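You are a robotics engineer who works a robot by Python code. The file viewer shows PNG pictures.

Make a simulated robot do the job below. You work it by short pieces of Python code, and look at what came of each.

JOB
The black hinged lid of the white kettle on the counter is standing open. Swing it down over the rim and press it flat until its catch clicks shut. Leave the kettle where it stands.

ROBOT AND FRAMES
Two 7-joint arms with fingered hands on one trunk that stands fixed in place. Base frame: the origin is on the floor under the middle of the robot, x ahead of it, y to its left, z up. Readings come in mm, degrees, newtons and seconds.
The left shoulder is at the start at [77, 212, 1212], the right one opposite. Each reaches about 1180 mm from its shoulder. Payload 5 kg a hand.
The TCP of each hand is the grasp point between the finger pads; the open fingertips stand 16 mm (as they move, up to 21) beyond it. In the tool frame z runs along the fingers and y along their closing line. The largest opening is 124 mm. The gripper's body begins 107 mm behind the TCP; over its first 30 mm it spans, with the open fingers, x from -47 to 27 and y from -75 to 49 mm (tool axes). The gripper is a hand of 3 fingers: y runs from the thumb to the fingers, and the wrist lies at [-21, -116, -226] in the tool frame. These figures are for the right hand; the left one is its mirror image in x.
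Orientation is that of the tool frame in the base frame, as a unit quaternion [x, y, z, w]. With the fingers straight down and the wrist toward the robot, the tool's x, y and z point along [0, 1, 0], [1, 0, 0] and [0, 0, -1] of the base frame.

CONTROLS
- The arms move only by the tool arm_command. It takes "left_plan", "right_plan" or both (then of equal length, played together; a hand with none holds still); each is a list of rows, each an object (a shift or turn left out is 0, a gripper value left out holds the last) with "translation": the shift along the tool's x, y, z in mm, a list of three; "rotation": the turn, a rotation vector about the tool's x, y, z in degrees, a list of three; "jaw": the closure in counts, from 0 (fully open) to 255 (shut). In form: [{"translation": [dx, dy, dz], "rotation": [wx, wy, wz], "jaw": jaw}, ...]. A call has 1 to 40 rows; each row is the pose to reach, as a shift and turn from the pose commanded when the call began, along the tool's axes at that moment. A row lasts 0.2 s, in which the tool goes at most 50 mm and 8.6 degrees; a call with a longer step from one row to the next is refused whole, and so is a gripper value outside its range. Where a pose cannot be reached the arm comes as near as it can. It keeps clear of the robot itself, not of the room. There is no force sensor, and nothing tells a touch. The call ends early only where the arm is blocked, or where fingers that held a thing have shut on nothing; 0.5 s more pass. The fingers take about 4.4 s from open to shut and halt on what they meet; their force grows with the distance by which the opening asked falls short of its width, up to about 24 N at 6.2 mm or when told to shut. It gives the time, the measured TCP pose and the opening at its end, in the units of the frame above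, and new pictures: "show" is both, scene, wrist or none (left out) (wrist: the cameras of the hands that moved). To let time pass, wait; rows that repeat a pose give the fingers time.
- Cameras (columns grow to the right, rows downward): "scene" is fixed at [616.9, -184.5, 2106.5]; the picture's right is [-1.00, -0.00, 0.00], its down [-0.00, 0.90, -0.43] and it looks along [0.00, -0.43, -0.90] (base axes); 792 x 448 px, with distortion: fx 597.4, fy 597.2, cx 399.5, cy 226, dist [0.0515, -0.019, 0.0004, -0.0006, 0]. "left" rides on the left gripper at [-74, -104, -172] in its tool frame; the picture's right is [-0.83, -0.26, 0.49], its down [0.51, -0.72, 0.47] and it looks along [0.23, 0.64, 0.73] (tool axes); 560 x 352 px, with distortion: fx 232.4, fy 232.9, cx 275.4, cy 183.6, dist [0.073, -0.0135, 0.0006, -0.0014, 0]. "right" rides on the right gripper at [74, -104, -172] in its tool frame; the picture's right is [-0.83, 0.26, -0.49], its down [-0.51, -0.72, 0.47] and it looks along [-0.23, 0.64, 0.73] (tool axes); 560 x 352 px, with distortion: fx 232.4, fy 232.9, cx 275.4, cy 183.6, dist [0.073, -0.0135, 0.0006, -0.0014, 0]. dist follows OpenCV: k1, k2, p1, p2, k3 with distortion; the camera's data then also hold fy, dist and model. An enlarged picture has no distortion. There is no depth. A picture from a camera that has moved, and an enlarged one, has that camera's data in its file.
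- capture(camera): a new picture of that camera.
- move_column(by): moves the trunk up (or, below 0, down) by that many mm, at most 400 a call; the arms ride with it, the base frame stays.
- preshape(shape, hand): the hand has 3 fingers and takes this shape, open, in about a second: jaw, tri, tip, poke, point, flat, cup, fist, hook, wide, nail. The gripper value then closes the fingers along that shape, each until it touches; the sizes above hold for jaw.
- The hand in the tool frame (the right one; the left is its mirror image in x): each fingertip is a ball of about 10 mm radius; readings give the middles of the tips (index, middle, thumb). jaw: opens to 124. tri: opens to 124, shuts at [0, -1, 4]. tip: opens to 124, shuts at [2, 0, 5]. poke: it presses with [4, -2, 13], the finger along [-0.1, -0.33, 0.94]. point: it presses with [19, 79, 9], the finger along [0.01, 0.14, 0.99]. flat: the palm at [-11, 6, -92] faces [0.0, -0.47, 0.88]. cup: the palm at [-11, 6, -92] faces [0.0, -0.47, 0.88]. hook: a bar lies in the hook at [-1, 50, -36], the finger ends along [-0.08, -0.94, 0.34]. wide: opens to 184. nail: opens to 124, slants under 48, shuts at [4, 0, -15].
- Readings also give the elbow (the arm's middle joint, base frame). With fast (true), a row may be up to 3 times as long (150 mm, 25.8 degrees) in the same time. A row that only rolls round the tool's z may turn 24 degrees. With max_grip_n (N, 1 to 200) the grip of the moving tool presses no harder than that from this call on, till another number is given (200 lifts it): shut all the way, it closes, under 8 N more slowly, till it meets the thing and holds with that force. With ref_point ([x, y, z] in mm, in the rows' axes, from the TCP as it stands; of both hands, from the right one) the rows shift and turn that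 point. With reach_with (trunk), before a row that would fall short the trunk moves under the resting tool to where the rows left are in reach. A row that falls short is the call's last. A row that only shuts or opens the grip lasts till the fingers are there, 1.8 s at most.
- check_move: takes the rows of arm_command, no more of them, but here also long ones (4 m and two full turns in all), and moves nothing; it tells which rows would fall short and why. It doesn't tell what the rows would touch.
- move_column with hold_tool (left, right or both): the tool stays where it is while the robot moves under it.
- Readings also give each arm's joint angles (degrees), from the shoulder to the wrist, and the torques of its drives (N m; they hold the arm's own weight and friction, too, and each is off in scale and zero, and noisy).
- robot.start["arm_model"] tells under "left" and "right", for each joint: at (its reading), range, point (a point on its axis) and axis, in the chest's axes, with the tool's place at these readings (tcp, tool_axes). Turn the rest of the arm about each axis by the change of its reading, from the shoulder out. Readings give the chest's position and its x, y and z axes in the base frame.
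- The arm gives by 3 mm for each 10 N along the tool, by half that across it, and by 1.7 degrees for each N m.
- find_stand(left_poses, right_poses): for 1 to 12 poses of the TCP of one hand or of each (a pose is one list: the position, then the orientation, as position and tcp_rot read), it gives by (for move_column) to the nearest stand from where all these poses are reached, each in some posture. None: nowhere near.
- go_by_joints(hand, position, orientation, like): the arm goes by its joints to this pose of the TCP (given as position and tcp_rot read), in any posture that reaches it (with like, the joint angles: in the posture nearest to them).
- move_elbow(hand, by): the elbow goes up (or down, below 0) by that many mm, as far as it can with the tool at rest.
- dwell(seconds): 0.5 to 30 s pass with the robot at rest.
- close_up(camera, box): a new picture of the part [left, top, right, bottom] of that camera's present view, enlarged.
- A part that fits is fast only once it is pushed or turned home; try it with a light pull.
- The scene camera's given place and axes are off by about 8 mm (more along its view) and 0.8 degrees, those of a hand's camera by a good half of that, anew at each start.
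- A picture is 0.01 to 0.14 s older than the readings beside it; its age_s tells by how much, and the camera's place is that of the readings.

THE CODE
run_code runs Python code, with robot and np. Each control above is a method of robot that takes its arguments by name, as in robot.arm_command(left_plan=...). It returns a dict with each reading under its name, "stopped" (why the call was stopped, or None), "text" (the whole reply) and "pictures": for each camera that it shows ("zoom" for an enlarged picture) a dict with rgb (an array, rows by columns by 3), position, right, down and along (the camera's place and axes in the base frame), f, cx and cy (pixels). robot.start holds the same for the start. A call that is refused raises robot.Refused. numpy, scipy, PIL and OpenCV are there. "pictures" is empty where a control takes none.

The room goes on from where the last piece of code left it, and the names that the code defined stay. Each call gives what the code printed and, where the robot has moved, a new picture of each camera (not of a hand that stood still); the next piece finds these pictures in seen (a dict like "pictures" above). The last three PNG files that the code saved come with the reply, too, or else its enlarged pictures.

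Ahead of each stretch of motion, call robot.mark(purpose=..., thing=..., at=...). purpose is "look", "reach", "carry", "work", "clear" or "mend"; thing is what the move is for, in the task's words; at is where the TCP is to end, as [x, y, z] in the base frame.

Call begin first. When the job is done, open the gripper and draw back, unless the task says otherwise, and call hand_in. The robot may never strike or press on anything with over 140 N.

Request:
begin()

```text
The code runs in /workdir/runs/start0.
time: 0.0
left_position: [594.2, -93.7, 1313.0]
left_tcp_rot: [0.706, 0.708, 0.0, 0.001]
left_gripper_width: 123.6
left_shape: jaw
left_fingertips: [[-8.8, 71.7, 4.0], [16.3, 69.7, 4.9], [-0.5, -72.5, 2.3]]
left_joint angles: [149.5, 22.2, -80.0, 109.5, -93.4, 99.0, -93.5]
left_joint torques: [34.21, 1.21, 16.15, -8.19, -1.11, -0.22, -0.08]
left_elbow: [469.4, 358.9, 1445.1]
right_position: [397.0, -451.5, 1398.8]
right_tcp_rot: [0.707, 0.707, 0.0, 0.0]
right_gripper_width: 123.6
right_shape: jaw
right_fingertips: [[8.5, 71.3, 4.0], [-16.4, 72.0, 4.9], [0.7, -72.1, 1.6]]
right_joint angles: [74.3, 109.8, 6.4, 119.2, 114.4, -92.8, 29.5]
right_joint torques: [2.58, 22.74, 11.35, -9.77, -0.51, 1.24, 0.19]
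right_elbow: [-14.2, -660.7, 1353.4]
trunk travel left (down, up): [-407.0, 156.0]
chest position: [60.1, -0.2, 1222.6]
chest axes: [[0.8728, 0.0, -0.4881], [0.0, 1.0, 0.0], [0.4881, 0.0, 0.8728]]
at 0 s; pictures: scene, right, left
```

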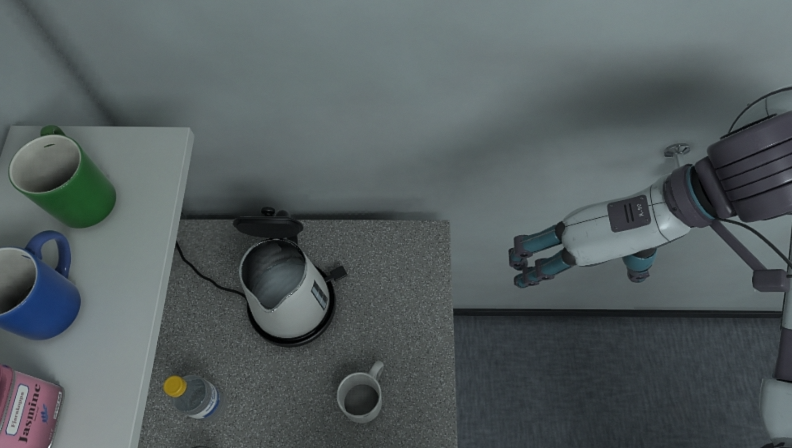

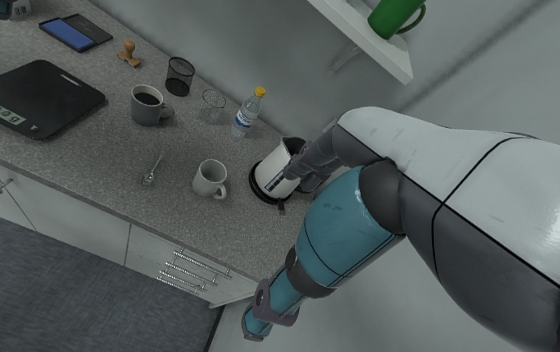

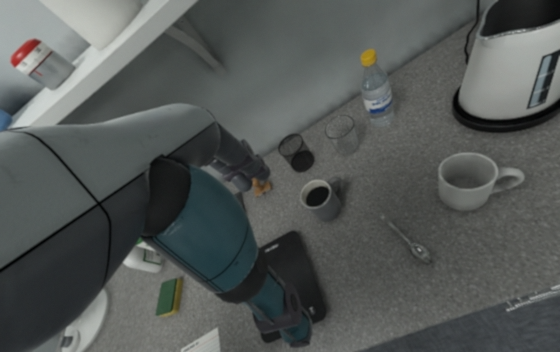

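```python
import json
print(robot.start.keys())
for k,p in robot.start['pictures'].items():
    print(k, {a:b for a,b in p.items() if a!='rgb'})
print(robot.start['arm_model'])
r=robot.close_up(camera='scene', box=[190,185,410,360])
zs=r['pictures']['zoom']; print({a:b for a,b in zs.items() if a!='rgb'}, zs['rgb'].shape)
r=robot.close_up(camera='right', box=[225,115,365,225])
zr=r['pictures']['zoom']; print({a:b for a,b in zr.items() if a!='rgb'}, zr['rgb'].shape)
r=robot.close_up(camera='left', box=[400,0,560,140])
zl=r['pictures']['zoom']; print({a:b for a,b in zl.items() if a!='rgb'}, zl['rgb'].shape)
```

```text
dict_keys(['stopped', 'text', 'time', 'left_position', 'left_tcp_rot', 'left_gripper_width', 'left_shape', 'left_fingertips', 'left_joint angles', 'left_joint torques', 'left_elbow', 'right_position', 'right_tcp_rot', 'right_gripper_width', 'right_shape', 'right_fingertips', 'right_joint angles', 'right_joint torques', 'right_elbow', 'trunk travel left (down, up)', 'chest position', 'chest axes', 'pictures', 'arm_model'])
scene {'position': array([ 616.9, -184.5, 2106.5]), 'right': array([-1.    , -0.0033,  0.    ]), 'down': array([-0.003 ,  0.903 , -0.4297]), 'along': array([ 0.0014, -0.4297, -0.903 ]), 'f': 597.4, 'cx': 399.5, 'cy': 226.0, 'fy': 597.2, 'dist': array([ 0.0515, -0.019 ,  0.0004, -0.0006,  0.    ]), 'model': 'radial', 'age_s': 0.066}
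right {'position': array([ 293.5, -378. , 1569.5]), 'right': array([ 0.2611, -0.8304,  0.4922]), 'down': array([-0.7215, -0.5067, -0.472 ]), 'along': array([ 0.6412, -0.2319, -0.7315]), 'f': 232.4, 'cx': 275.4, 'cy': 183.6, 'fy': 232.9, 'dist': array([ 0.073 , -0.0135,  0.0006, -0.0014,  0.    ]), 'model': 'radial', 'age_s': 0.027}
left {'position': array([ 490.3, -167.8, 1485.5]), 'right': array([-0.2602, -0.8307, -0.4921]), 'down': array([-0.7219,  0.5059, -0.4723]), 'along': array([ 0.6413,  0.2324, -0.7313]), 'f': 232.4, 'cx': 275.4, 'cy': 183.6, 'fy': 232.9, 'dist': array([ 0.073 , -0.0135,  0.0006, -0.0014,  0.    ]), 'model': 'radial', 'age_s': 0.046}
{'left': {'at': [149.49, 22.23, -80.03, 109.48, -93.45, 99.04, -93.5], 'range': [[-66.0, 170.0], [-23.0, 147.0], [-147.0, 147.0], [2.0, 144.0], [-164.0, 164.0], [-115.0, 115.0], [-172.0, 172.0]], 'point': [[20.0, 127.9, 0.0], [20.0, 211.7, 0.0], [87.4, 266.0, 114.4], [246.3, 360.0, 396.2], [245.8, 222.6, 445.0], [210.1, -73.4, 480.9], [260.4, -73.4, 458.7]], 'axis': [[0.0, -1.0, 0.0], [-0.8615, 0.0, 0.5077], [-0.47, -0.3783, -0.7975], [0.8818, -0.1603, -0.4436], [0.119, 0.9857, -0.1196], [0.4025, 0.0622, 0.9133], [-0.9151, 0.0, 0.4033]], 'slides': [False, False, False, False, False, False, False], 'tcp': [421.2, -94.8, 340.6], 'tool_axes': [[-0.0005, 1.0, -0.001], [0.8728, 0.0009, 0.4881], [0.4881, -0.0007, -0.8728]]}, 'right': {'at': [74.35, 109.8, 6.39, 119.18, 114.35, -92.84, 29.5], 'range': [[-66.0, 170.0], [-23.0, 147.0], [-147.0, 147.0], [2.0, 144.0], [-164.0, 164.0], [-115.0, 115.0], [-172.0, 172.0]], 'point': [[20.0, -128.0, 0.0], [20.0, -211.7, 0.0], [-26.8, -346.8, 13.1], [-130.1, -660.5, 79.1], [-94.3, -619.9, 214.5], [-2.7, -472.2, 459.4], [47.7, -472.2, 437.2]], 'axis': [[0.0, -1.0, 0.0], [-0.2698, 0.0,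 -0.9629], [-0.3262, -0.9409, 0.0914], [-0.9304, 0.3367, 0.1451], [0.3051, 0.4916, 0.8156], [0.1984, -0.8705, 0.4504], [0.9152, 0.0, -0.4031]], 'slides': [False, False, False, False, False, False, False], 'tcp': [208.5, -450.9, 319.1], 'tool_axes': [[0.0001, 1.0, 0.0002], [0.8727, -0.0002, 0.4883], [0.4883, 0.0002, -0.8727]]}}
{'position': array([ 616.9, -184.5, 2106.5]), 'right': array([-1.    , -0.0033,  0.    ]), 'down': array([-0.003 ,  0.903 , -0.4297]), 'along': array([ 0.0014, -0.4297, -0.903 ]), 'f': 1529.0, 'cx': 648.8, 'cy': 104.9, 'age_s': 0.066} (447, 792, 3)
{'position': array([ 293.5, -378. , 1569.5]), 'right': array([ 0.2611, -0.8304,  0.4922]), 'down': array([-0.7215, -0.5067, -0.472 ]), 'along': array([ 0.6412, -0.2319, -0.7315]), 'f': 744.4, 'cx': 218.0, 'cy': 217.9, 'age_s': 0.027} (350, 560, 3)
{'position': array([ 490.3, -167.8, 1485.5]), 'right': array([-0.2602, -0.8307, -0.4921]), 'down': array([-0.7219,  0.5059, -0.4723]), 'along': array([ 0.6413,  0.2324, -0.7313]), 'f': 607.1, 'cx': -180.0, 'cy': 456.5, 'age_s': 0.046} (350, 560, 3)
at 0 s; pictures: 002_zoom.png, 003_zoom.png, 004_zoom.png
```

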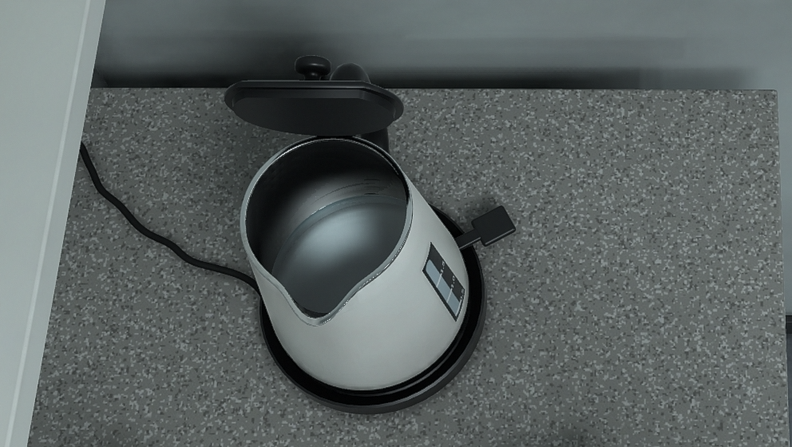

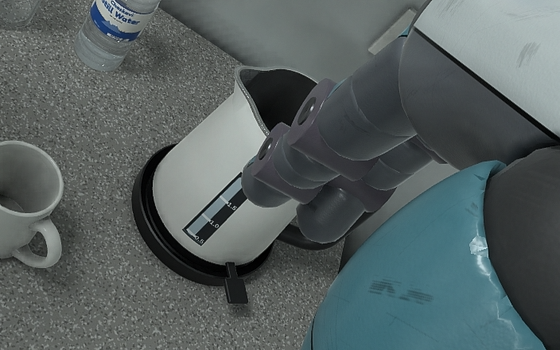

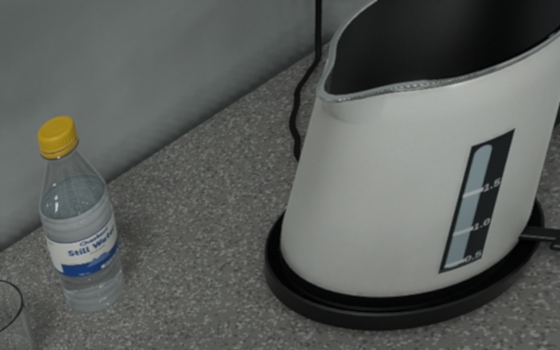

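```python
import cv2
from PIL import Image
def cu(cam,box):
    z=robot.close_up(camera=cam, box=box)['pictures']['zoom']; print({a:b for a,b in z.items() if a!='rgb'}, z['rgb'].shape); return z
zs2=cu('scene',[200,198,350,320])
zr2=cu('right',[250,125,330,180])
zl2=cu('left',[470,0,560,57])
def bright(z,name,g=0.55,s=2):
    im=(255*(z['rgb']/255.)**g).astype(np.uint8)
    im=cv2.resize(im,None,fx=s,fy=s,interpolation=cv2.INTER_CUBIC)
    Image.fromarray(im).save(name)
bright(zs2,'a.png');bright(zr2,'b.png');bright(zl2,'c.png')
```

```text
{'position': array([ 616.9, -184.5, 2106.5]), 'right': array([-1.    , -0.0033,  0.    ]), 'down': array([-0.003 ,  0.903 , -0.4297]), 'along': array([ 0.0014, -0.4297, -0.903 ]), 'f': 2191.7, 'cx': 850.3, 'cy': 102.7, 'age_s': 0.066} (447, 792, 3)
{'position': array([ 293.5, -378. , 1569.5]), 'right': array([ 0.2611, -0.8304,  0.4922]), 'down': array([-0.7215, -0.5067, -0.472 ]), 'along': array([ 0.6412, -0.2319, -0.7315]), 'f': 1488.7, 'cx': 186.8, 'cy': 373.1, 'age_s': 0.027} (350, 560, 3)
{'position': array([ 490.3, -167.8, 1485.5]), 'right': array([-0.2602, -0.8307, -0.4921]), 'down': array([-0.7219,  0.5059, -0.4723]), 'along': array([ 0.6413,  0.2324, -0.7313]), 'f': 1482.2, 'cx': -1148.6, 'cy': 1099.1, 'age_s': 0.046} (350, 560, 3)
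at 0 s; pictures: a.png, b.png, c.png
```

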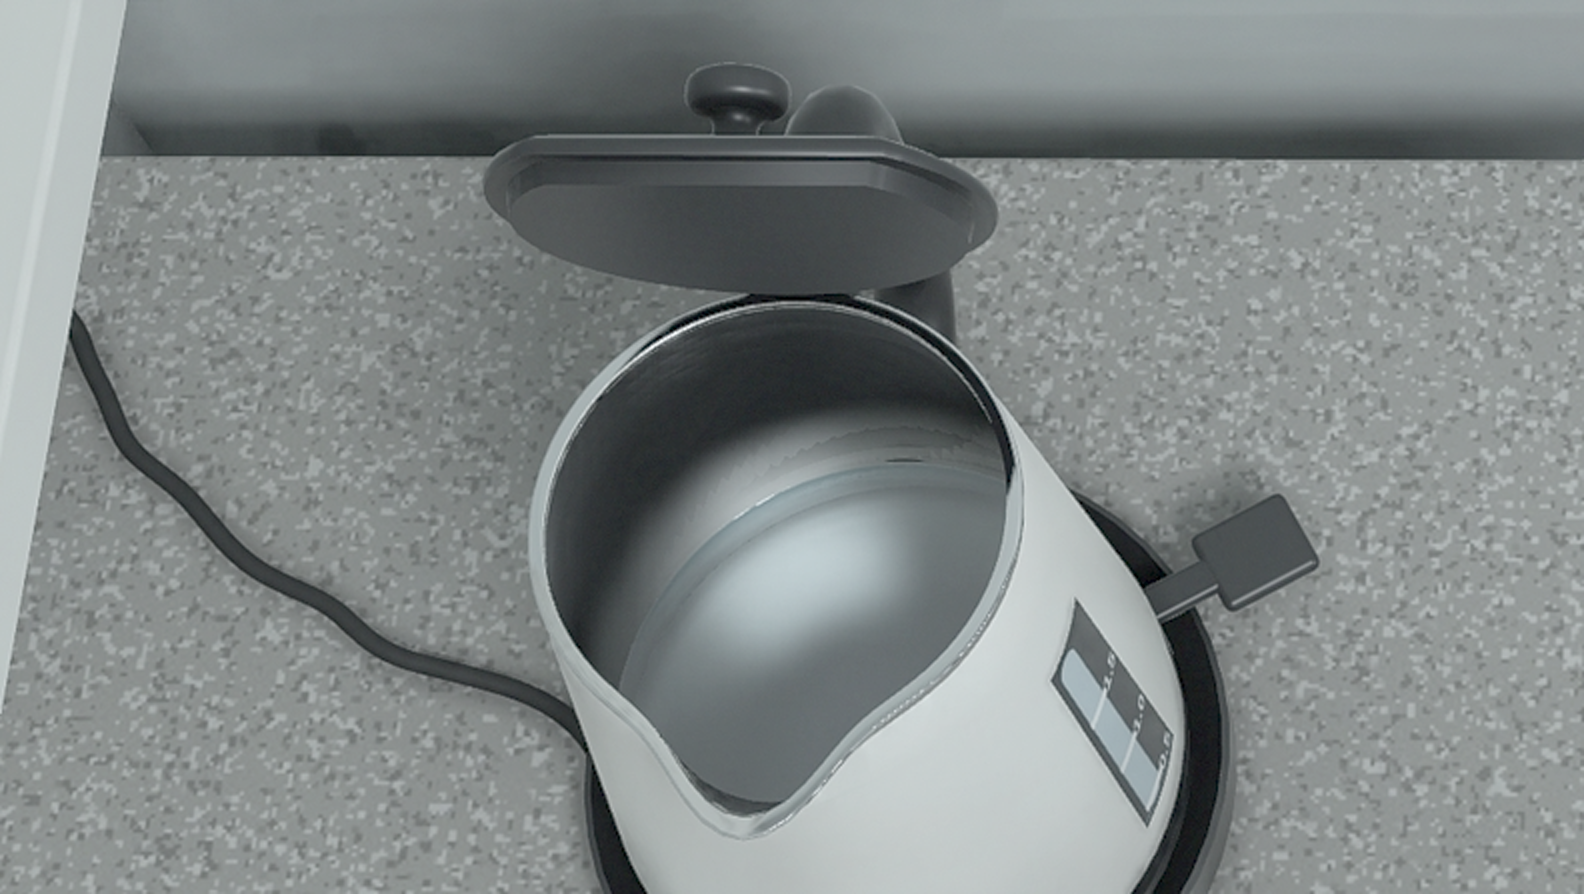

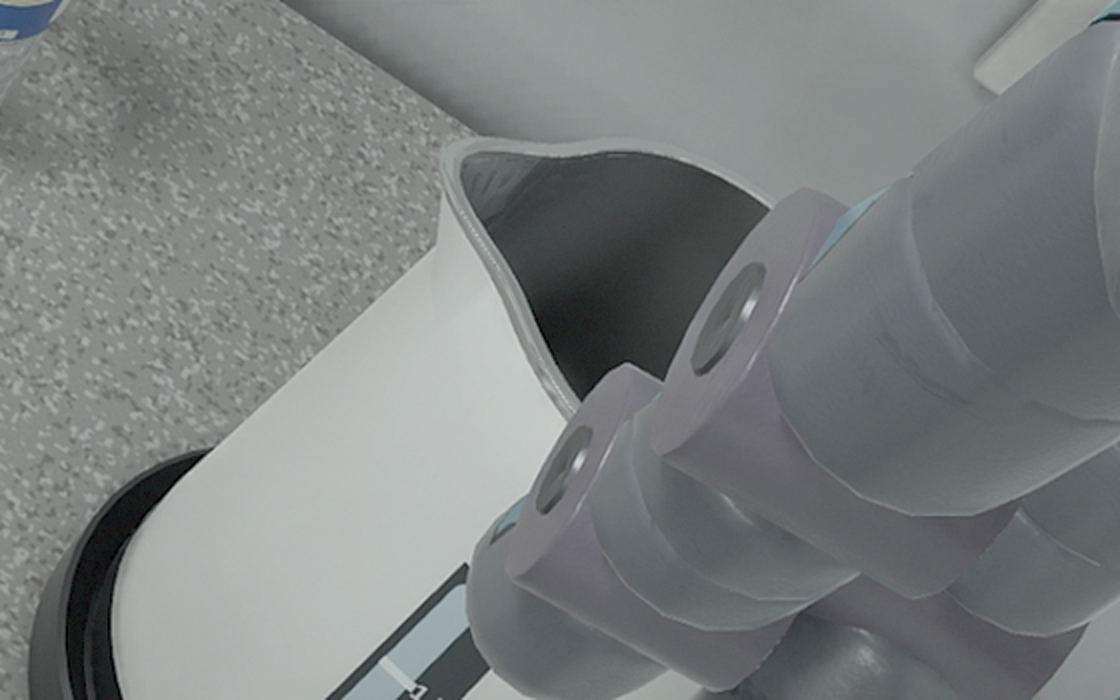

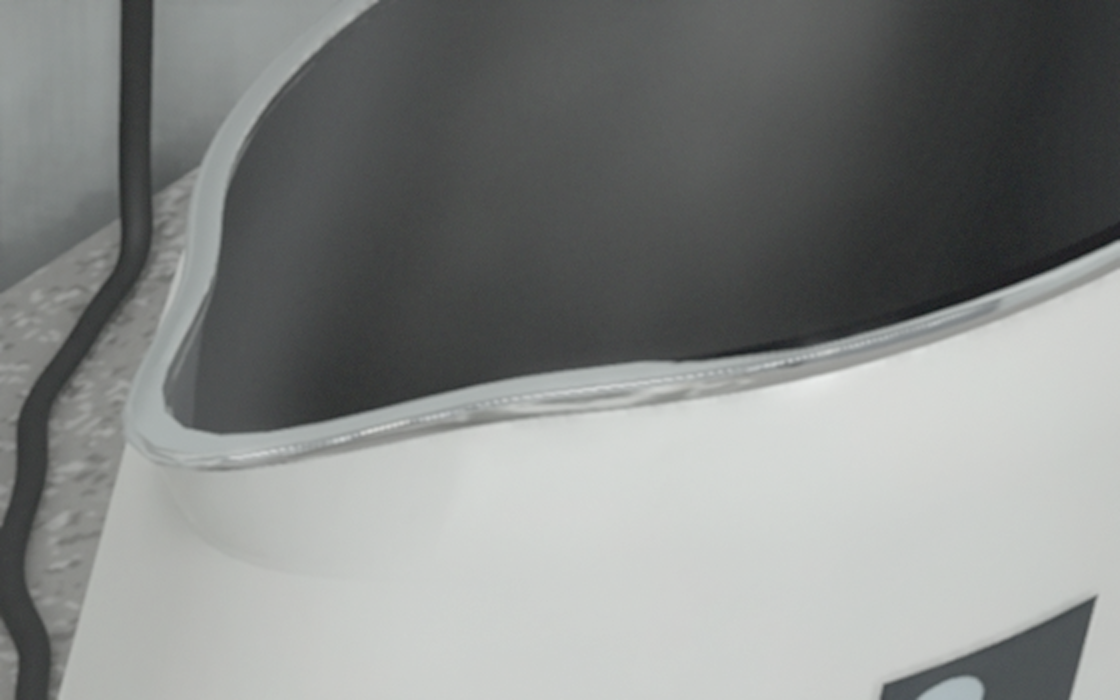

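```python
from scipy.spatial.transform import Rotation as R
def ray(p,u,v):
    if 'dist' in p:
        K=np.array([[p['f'],0,p['cx']],[0,p['fy'],p['cy']],[0,0,1]])
        x,y=cv2.undistortPoints(np.array([[[u,v]]],float),K,np.array(p['dist']))[0,0]
    else:
        x=(u-p['cx'])/p['f'];y=(v-p['cy'])/p['f']
    d=x*p['right']+y*p['down']+p['along']
    return np.array(p['position']),d/np.linalg.norm(d)
def tri(*obs):
    A=np.zeros((3,3));b=np.zeros(3);rs=[ray(*o) for o in obs]
    for o,d in rs:
        M=np.eye(3)-np.outer(d,d);A+=M;b+=M@o
    X=np.linalg.solve(A,b)
    return X.round(1),[round(float(np.linalg.norm(np.cross(X-o,d))),1) for o,d in rs]
def onz(p,u,v,z):
    o,d=ray(p,u,v);return (o+d*(z-o[2])/d[2]).round(1)
def proj(p,X):
    X=np.atleast_2d(X)-p['position']
    c=np.stack([X@p['right'],X@p['down'],X@p['along']],1)
    if 'dist' in p:
        K=np.array([[p['f'],0,p['cx']],[0,p['fy'],p['cy']],[0,0,1]])
        return cv2.projectPoints(c,np.zeros(3),np.zeros(3),K,np.array(p['dist']))[0][:,0]
    return np.stack([p['cx']+p['f']*c[:,0]/c[:,2],p['cy']+p['f']*c[:,1]/c[:,2]],1)
S,Rr,L=[robot.start['pictures'][k] for k in('scene','right','left')]
print('spout',tri((zs2,745/2,835/2),(zr2,447/2,147/2),(zl2,142/2,450/2)))
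print('gauge top spoutside',tri((zs2,1052/2,680/2),(zr2,467/2,563/2),(zl2,884/2,686/2)))
print('gauge top other',tri((zs2,1076/2,598/2),(zl2,1097/2,595/2)))
print('gauge bot',tri((zs2,1147/2,825/2),(zr,182,230),(zl,439,274)))
print('bottle cap',tri((S,174,385),(Rr,260.5,90.5),(zl,56,129)))
print('switch',tri((zs,494,225),(zr,236,291)))
```

```text
spout (array([ 840.3, -481.4, 1135.2]), [5.3, 3.0, 5.9])
gauge top spoutside (array([ 780.5, -537.6, 1082.8]), [5.1, 3.2, 5.4])
gauge top other (array([ 777.2, -562.9, 1075.4]), [4.3, 4.3])
gauge bot (array([ 768.9, -533.1,  975.9]), [5.8, 3.5, 5.9])
bottle cap (array([ 975. , -362.1, 1137.3]), [4.4, 0.7, 4.6])
switch (array([ 740.3, -614.1,  976.8]), [2.5, 2.5])
at 0 s; pictures: none, as the robot has not moved
```

```python
for z in (1115,1125,1135):
    print(z,[onz(zs2,u/2,v/2,z)[:2].tolist() for u,v in [(528,540),(1024,490),(800,295),(745,838)]])
# rim triangulation: intersect the left-camera rim with scene cone
rim_s=[(745,838),(800,805),(860,735),(930,690),(990,615),(1020,520),(1010,430),(975,370),(900,315),(800,295),(700,315),(600,385),(545,460),(528,540),(545,620),(590,685),(640,735),(690,810)]
rim_l=[(220,465),(400,425),(600,390),(800,360),(1000,300),(1110,258),(190,230),(230,120),(340,5)]
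rim_r=[(447,147),(540,142),(640,138),(720,165),(770,197),(470,240),(520,320),(565,410)]
for z in (1115,1120,1125,1130,1135,1140):
    print(z)
    for nm,p,pts in(('s',zs2,rim_s),('l',zl2,rim_l),('r',zr2,rim_r)):
        print(nm,[onz(p,u/2,v/2,z)[:2].round().astype(int).tolist() for u,v in pts])
print('shelf corner',tri((S,190,128),(Rr,411,78)))
print('counter corner',tri((S,450,220),(Rr,283,300)))
for z in(900,920,940): print(z,onz(S,450,220,z),onz(S,185,219,z),onz(S,456,440,z))
print('floor wall',onz(S,600,316,0),onz(S,460,315,0))
zr3=cu('right',[290,0,450,110])
zs3=cu('scene',[0,100,300,290])
```

```text
1115 [[901.6, -565.8], [782.6, -579.2], [841.8, -631.0], [841.9, -491.4]]
1125 [[898.7, -562.0], [780.9, -575.2], [839.5, -626.5], [839.6, -488.3]]
1135 [[895.8, -558.1], [779.2, -571.2], [837.2, -622.0], [837.3, -485.2]]
1115
s [[842, -491], [830, -499], [817, -517], [801, -528], [788, -547], [783, -571], [787, -595], [797, -611], [816, -626], [842, -631], [866, -625], [889, -607], [900, -587], [902, -566], [895, -545], [882, -529], [869, -517], [856, -498]]
l [[848, -494], [836, -509], [822, -524], [808, -537], [799, -553], [796, -563], [893, -525], [909, -543], [917, -566]]
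r [[871, -488], [893, -509], [918, -534], [928, -557], [929, -574], [846, -502], [832, -520], [813, -538]]
1120
s [[841, -490], [829, -498], [816, -515], [800, -526], [788, -545], [782, -569], [786, -593], [796, -609], [816, -623], [841, -629], [865, -623], [887, -604], [898, -585], [900, -564], [894, -544], [881, -527], [868, -515], [854, -497]]
l [[843, -490], [831, -505], [818, -519], [804, -532], [795, -548], [792, -558], [887, -520], [903, -538], [911, -561]]
r [[864, -486], [886, -508], [911, -532], [921, -555], [922, -571], [840, -500], [826, -519], [808, -537]]
1125
s [[840, -488], [828, -496], [815, -513], [800, -524], [787, -543], [781, -568], [785, -591], [795, -607], [814, -621], [840, -626], [864, -621], [886, -602], [897, -583], [899, -562], [892, -542], [880, -526], [867, -513], [853, -495]]
l [[838, -485], [827, -500], [813, -514], [800, -527], [791, -543], [788, -552], [882, -515], [897, -533], [906, -555]]
r [[858, -485], [880, -506], [904, -530], [914, -553], [915, -569], [834, -499], [820, -517], [802, -535]]
1130
s [[838, -487], [826, -495], [814, -512], [799, -523], [786, -542], [780, -566], [784, -589], [794, -604], [814, -619], [838, -624], [862, -619], [885, -600], [896, -581], [897, -560], [891, -540], [878, -524], [865, -512], [852, -493]]
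l [[833, -481], [822, -495], [809, -509], [795, -522], [787, -538], [784, -547], [876, -510], [892, -528], [900, -550]]
r [[852, -484], [873, -505], [897, -529], [907, -551], [908, -567], [828, -497], [814, -516], [796, -533]]
1135
s [[837, -485], [825, -493], [813, -510], [798, -521], [785, -540], [780, -564], [784, -587], [793, -602], [812, -617], [837, -622], [861, -617], [883, -598], [894, -578], [896, -558], [890, -538], [877, -522], [864, -510], [851, -492]]
l [[828, -476], [817, -491], [804, -505], [791, -517], [783, -532], [779, -542], [871, -506], [886, -523], [894, -544]]
r [[845, -483], [867, -503], [890, -527], [900, -549], [901, -565], [822, -496], [808, -514], [790, -531]]
1140
s [[836, -484], [824, -492], [812, -508], [797, -519], [784, -538], [779, -562], [783, -585], [792, -600], [812, -614], [836, -620], [860, -614], [882, -596], [893, -576], [894, -556], [888, -536], [876, -520], [863, -508], [850, -490]]
l [[824, -472], [813, -486], [800, -500], [787, -512], [778, -527], [775, -536], [866, -501], [880, -518], [888, -539]]
r [[839, -482], [860, -502], [884, -525], [893, -547], [894, -563], [816, -495], [802, -512], [785, -530]]
shelf corner (array([ 898.4, -643.3, 1436.8]), [3.4, 3.4])
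counter corner (array([ 506.6, -761.8,  887.8]), [16.4, 16.4])
900 [ 505.4 -773.9  900. ] [1098.  -774.4  900. ] [ 509.9 -308.7  900. ]
920 [ 507.2 -764.2  920. ] [1090.  -764.7  920. ] [ 511.6 -306.6  920. ]
940 [ 509.1 -754.4  940. ] [1082.  -754.9  940. ] [ 513.4 -304.5  940. ]
floor wall [-107.5 -828.2    0. ] [ 398.7 -828.7    0. ]
{'position': array([ 293.5, -378. , 1569.5]), 'right': array([ 0.2611, -0.8304,  0.4922]), 'down': array([-0.7215, -0.5067, -0.472 ]), 'along': array([ 0.6412, -0.2319, -0.7315]), 'f': 768.1, 'cx': -22.1, 'cy': 584.2, 'age_s': 0.027} (350, 560, 3)
{'position': array([ 616.9, -184.5, 2106.5]), 'right': array([-1.    , -0.0033,  0.    ]), 'down': array([-0.003 ,  0.903 , -0.4297]), 'along': array([ 0.0014, -0.4297, -0.903 ]), 'f': 1409.7, 'cx': 945.2, 'cy': 296.3, 'age_s': 0.066} (447, 792, 3)
at 0 s; pictures: 008_zoom.png, 009_zoom.png
```

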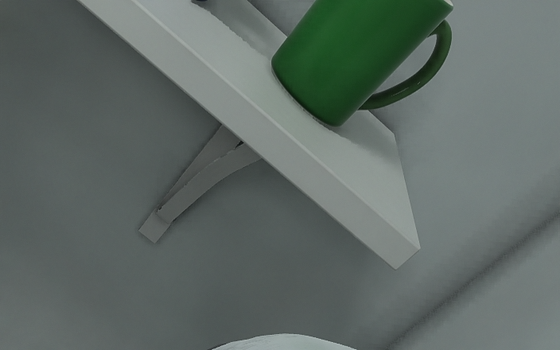

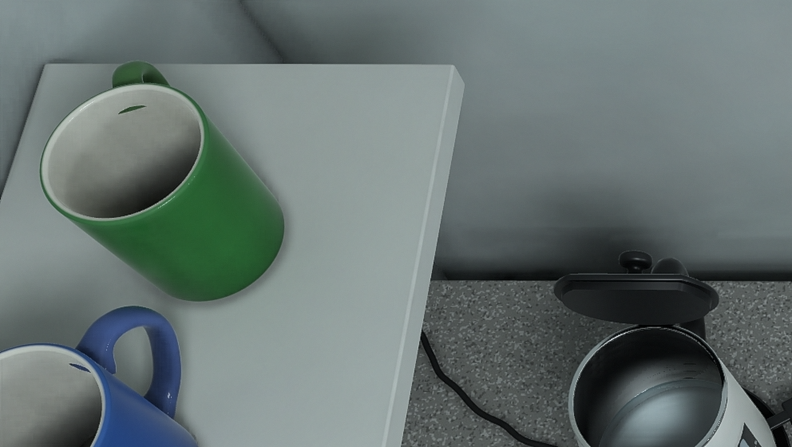

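```python
zs4=cu('scene',[490,215,620,300])
Rt=R.from_quat(robot.start['right_tcp_rot']);P=np.array(robot.start['right_position'])
tips=P+Rt.apply(robot.start['right_fingertips'])
im=zs4['rgb'].copy()
for t in tips:
    u,v=proj(zs4,t)[0]; rad=10*zs4['f']/((t-zs4['position'])@zs4['along'])
    cv2.circle(im,(int(u),int(v)),int(rad),(255,0,0),1);print(t,u,v,rad)
Image.fromarray(cv2.resize((255*(im/255.)**.6).astype(np.uint8),None,fx=2,fy=2)).save('a.png')
def onx(p,u,v,x):
    o,d=ray(p,u,v);return (o+d*(x-o[0])/d[0]).round(1)
for nm,(u,v) in dict(top=(708,137),knobtop=(737,75),knobbase=(740,130),mid=(741,200),hinge=(805,295),plugtop=(705,186)).items():
    print(nm,[onx(zs2,u/2,v/2,x).tolist() for x in (836,838,840)])
for z in (1230,1240,1250): print(z,onz(zs2,535/2,137/2,z),onz(zs2,880/2,137/2,z))
for z in (1180,1190,1200): print(z,onz(zs2,484/2,185/2,z),onz(zs2,998/2,215/2,z),onz(zs2,737/2,75/2,z))
```

```text
{'position': array([ 616.9, -184.5, 2106.5]), 'right': array([-1.    , -0.0033,  0.    ]), 'down': array([-0.003 ,  0.903 , -0.4297]), 'along': array([ 0.0014, -0.4297, -0.903 ]), 'f': 3146.7, 'cx': -419.4, 'cy': 57.8, 'age_s': 0.066} (447, 792, 3)
[ 468.3 -443.  1394.8] 204.704014074949 361.96480035267405 41.75920224277452
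[ 469.  -467.9 1393.9] 192.77068495282856 266.48813715829414 41.130767633684336
[ 324.9 -450.8 1397.2] 802.0439310788801 329.68712725303203 41.70475885532306
top [[836.0, -610.5, 1244.8], [838.0, -614.3, 1236.9], [840.0, -618.2, 1229.1]]
knobtop [[836.0, -635.8, 1225.2], [838.0, -639.9, 1217.2], [840.0, -644.0, 1209.1]]
knobbase [[836.0, -626.0, 1217.0], [838.0, -630.0, 1208.8], [840.0, -634.1, 1200.7]]
mid [[836.0, -612.2, 1209.0], [838.0, -616.1, 1200.8], [840.0, -620.0, 1192.6]]
hinge [[836.0, -621.9, 1135.1], [838.0, -625.9, 1126.2], [840.0, -629.9, 1117.4]]
plugtop [[836.0, -599.6, 1242.6], [838.0, -603.3, 1234.7], [840.0, -607.1, 1226.9]]
1230 [ 878.4 -617.6 1230. ] [ 801.4 -617.9 1230. ]
1240 [ 875.4 -612.7 1240. ] [ 799.3 -612.9 1240. ]
1250 [ 872.4 -607.7 1250. ] [ 797.2 -608.  1250. ]
1180 [ 903.8 -629.7 1180. ] [ 782.6 -622.4 1180. ] [ 847.2 -658.9 1180. ]
1190 [ 900.7 -624.9 1190. ] [ 780.8 -617.6 1190. ] [ 844.8 -653.8 1190. ]
1200 [ 897.6 -620.1 1200. ] [ 779.  -612.9 1200. ] [ 842.3 -648.7 1200. ]
at 0 s; pictures: a.png
```

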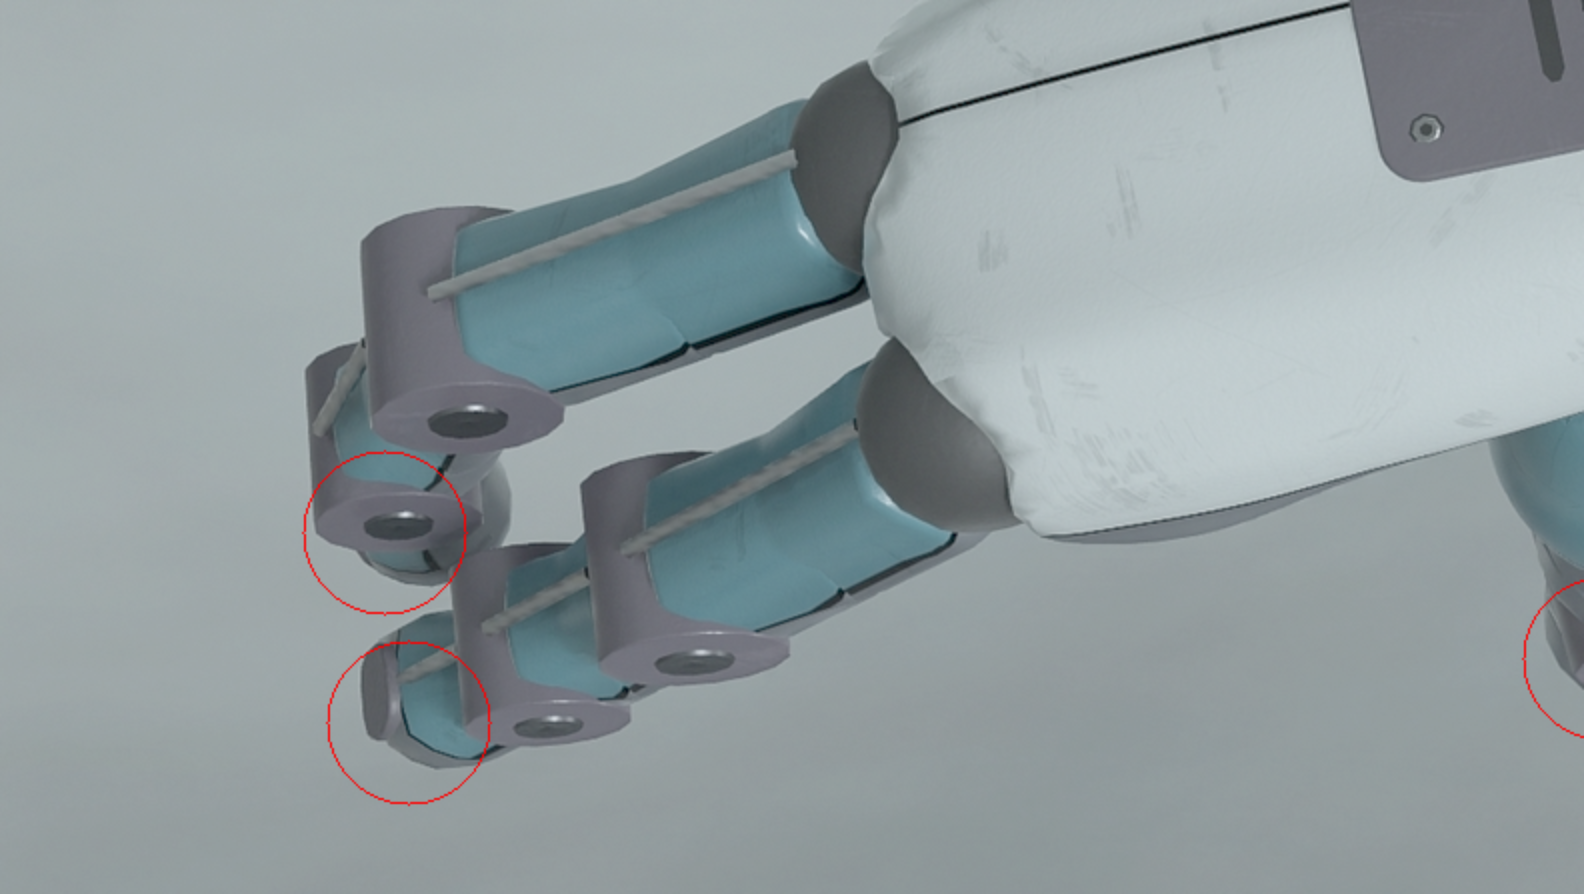

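```python
from scipy.spatial.transform import Slerp
R0=R.from_matrix(np.array([[0,1,0],[1,0,0],[0,0,-1]]).T)
def ori(tilt,yaw,roll=0): return R.from_euler('z',yaw,degrees=True)*R.from_euler('x',roll,degrees=True)*R.from_euler('y',-tilt,degrees=True)*R0
cmdP=np.array(robot.start['right_position'],float);cmdR=R.from_quat(robot.start['right_tcp_rot'])
def rows(poses):
    return [dict(translation=cmdR.inv().apply(np.array(p)-cmdP).tolist(),rotation=(cmdR.inv()*r).as_rotvec(degrees=True).tolist()) for p,r in poses]
Rw=ori(30,-10)
print(Rw.as_matrix().T.round(2), Rw.apply([-0.1,-0.33,0.94]), Rw.apply([-21,-116,-226]),Rw.apply([74,-104,-172]))
c=robot.check_move(right_plan=rows([([700,-645,1310],Rw),([835,-665,1228],Rw),([835,-590,1220],Rw),([835,-545,1180],Rw),([835,-535,1135],Rw),([800,-535,1250],Rw)]))
print(c['text'])
```

```text
[[ 0.17  0.98  0.  ]
 [ 0.85 -0.15  0.5 ]
 [ 0.49 -0.09 -0.87]] [ 0.16404821 -0.13046879 -0.97906388] [-213.86263753   16.38579431  137.72174126] [-160.54182893  103.44942525   96.95636945]
every row is in reach
right fingertips at the last pose, as now bent (base frame): [[865.0, -537.0, 1282.0], [862.0, -561.0, 1282.0], [740.0, -524.0, 1212.0]]
at 0 s; pictures: scene
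```

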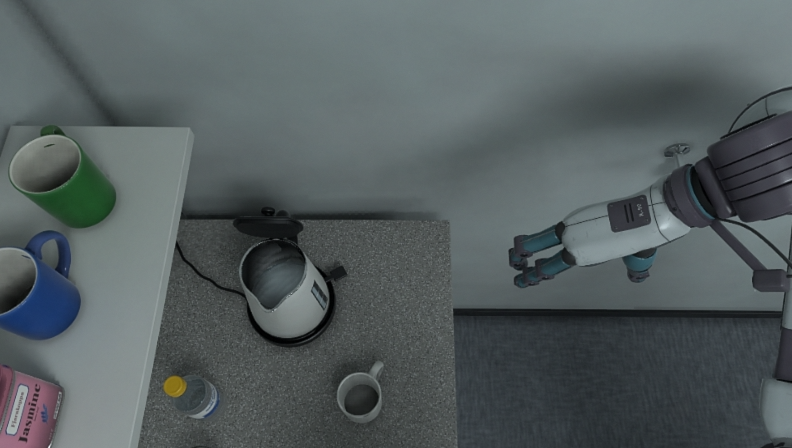

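```python
def go(poses,**kw):
    global cmdP,cmdR
    r=robot.arm_command(right_plan=rows(poses),**kw)
    if r['stopped'] is None: cmdP=np.array(poses[-1][0],float);cmdR=poses[-1][1]
    print(r['text']); return r
def line(p1,r1,n):
    sl=Slerp([0,1],R.concatenate([cmdR,r1]));out=[]
    for i in range(1,n+1):
        t=i/n;s=t*t*(3-2*t)
        out.append((cmdP+(np.array(p1)-cmdP)*s,sl(s)))
    return out
robot.mark(purpose='reach',thing='kettle lid',at=[735,-645,1295])
r=robot.preshape(shape='poke',hand='right');print(r['text'])
r=go(line([735,-645,1295],Rw,14))
```

```text
time: 1.6
left_position: [594.0, -93.8, 1313.1]
left_tcp_rot: [0.707, 0.707, 0.0, 0.001]
left_gripper_width: 123.6
left_shape: jaw
left_fingertips: [[-8.8, 71.7, 4.0], [16.3, 69.7, 4.9], [-0.5, -72.5, 2.3]]
left_joint angles: [149.5, 22.2, -80.0, 109.5, -93.4, 99.0, -93.5]
left_joint torques: [34.28, 2.51, 16.27, -8.38, -1.05, -0.34, -0.13]
left_elbow: [469.4, 358.9, 1445.1]
right_position: [396.8, -451.6, 1398.9]
right_tcp_rot: [0.707, 0.707, 0.0, 0.001]
right_gripper_width: 0.1
right_shape: poke
right_fingertips: [[4.1, 4.0, 5.2], [-13.1, -3.6, -51.2], [15.7, -1.5, -44.2]]
right_joint angles: [74.4, 109.8, 6.4, 119.2, 114.3, -92.9, 29.5]
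right_joint torques: [2.2, 22.87, 11.18, -9.87, -0.43, 1.26, 0.24]
right_elbow: [-16.8, -663.5, 1352.8]
trunk travel left (down, up): [-407.0, 156.0]
chest position: [60.0, -0.3, 1222.6]
chest axes: [[0.8728, 0.0, -0.488], [0.0, 1.0, 0.0], [0.488, 0.0, 0.8728]]
time: 5.0
left_position: [594.3, -93.7, 1312.9]
left_tcp_rot: [0.706, 0.708, 0.0, 0.001]
left_gripper_width: 123.6
left_shape: jaw
left_fingertips: [[-8.8, 71.7, 4.0], [16.3, 69.7, 4.9], [-0.5, -72.5, 2.3]]
left_joint angles: [149.5, 22.2, -80.0, 109.5, -93.5, 99.0, -93.5]
left_joint torques: [34.29, 1.58, 16.43, -8.1, -1.01, -0.36, -0.11]
left_elbow: [469.4, 358.9, 1445.1]
right_position: [735.2, -644.1, 1292.3]
right_tcp_rot: [0.74, 0.621, 0.167, 0.198]
right_gripper_width: 0.1
right_shape: poke
right_fingertips: [[4.7, 2.5, 3.8], [-12.0, -4.3, -55.9], [7.6, -3.7, -49.8]]
right_joint angles: [73.5, 80.3, -9.8, 100.0, 63.5, -62.7, 22.1]
right_joint torques: [20.29, 28.45, 17.7, 1.86, -0.39, 1.67, 0.27]
right_elbow: [161.4, -679.6, 1173.8]
right joints allow a turn about the tool's z of: [80.0, -180.0]
trunk travel left (down, up): [-407.0, 156.0]
chest position: [60.2, -0.2, 1222.6]
chest axes: [[0.8728, 0.0002, -0.4881], [-0.0002, 1.0, 0.0001], [0.4881, 0.0, 0.8728]]
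at 5 s; pictures: scene, right
```

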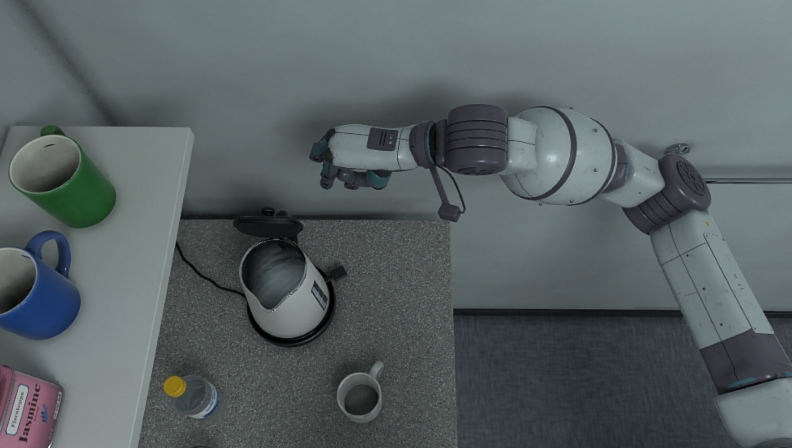

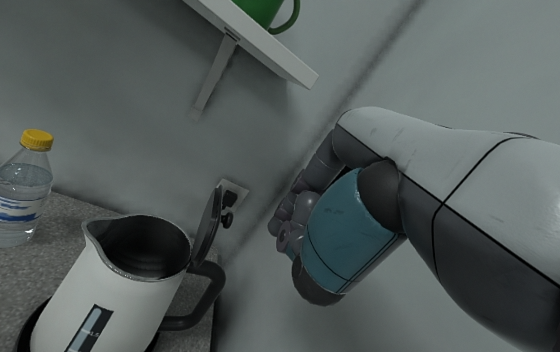

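```python
R2=seen['right'];S2=seen['scene']
zr4=cu('right',[70,175,260,295]);bright(zr4,'a.png',0.5,3)
zr5=cu('right',[160,178,260,280]);bright(zr5,'b.png',0.5,3)
zs5=cu('scene',[290,115,420,200]);bright(zs5,'c.png',0.6,2)
```

```text
{'position': array([ 574.2, -541.6, 1389.7]), 'right': array([-0.1629, -0.8152,  0.5559]), 'down': array([-0.4702, -0.4312, -0.77  ]), 'along': array([ 0.8674, -0.3868, -0.313 ]), 'f': 689.5, 'cx': 592.7, 'cy': 25.4, 'age_s': 0.032} (350, 560, 3)
{'position': array([ 574.2, -541.6, 1389.7]), 'right': array([-0.1629, -0.8152,  0.5559]), 'down': array([-0.4702, -0.4312, -0.77  ]), 'along': array([ 0.8674, -0.3868, -0.313 ]), 'f': 809.3, 'cx': 503.5, 'cy': 19.2, 'age_s': 0.032} (350, 560, 3)
{'position': array([ 616.9, -184.5, 2106.5]), 'right': array([-1.    , -0.0033,  0.    ]), 'down': array([-0.003 ,  0.903 , -0.4297]), 'along': array([ 0.0014, -0.4297, -0.903 ]), 'f': 3146.7, 'cx': 629.7, 'cy': 584.0, 'age_s': 0.071} (447, 792, 3)
at 5 s; pictures: a.png, b.png, c.png
```

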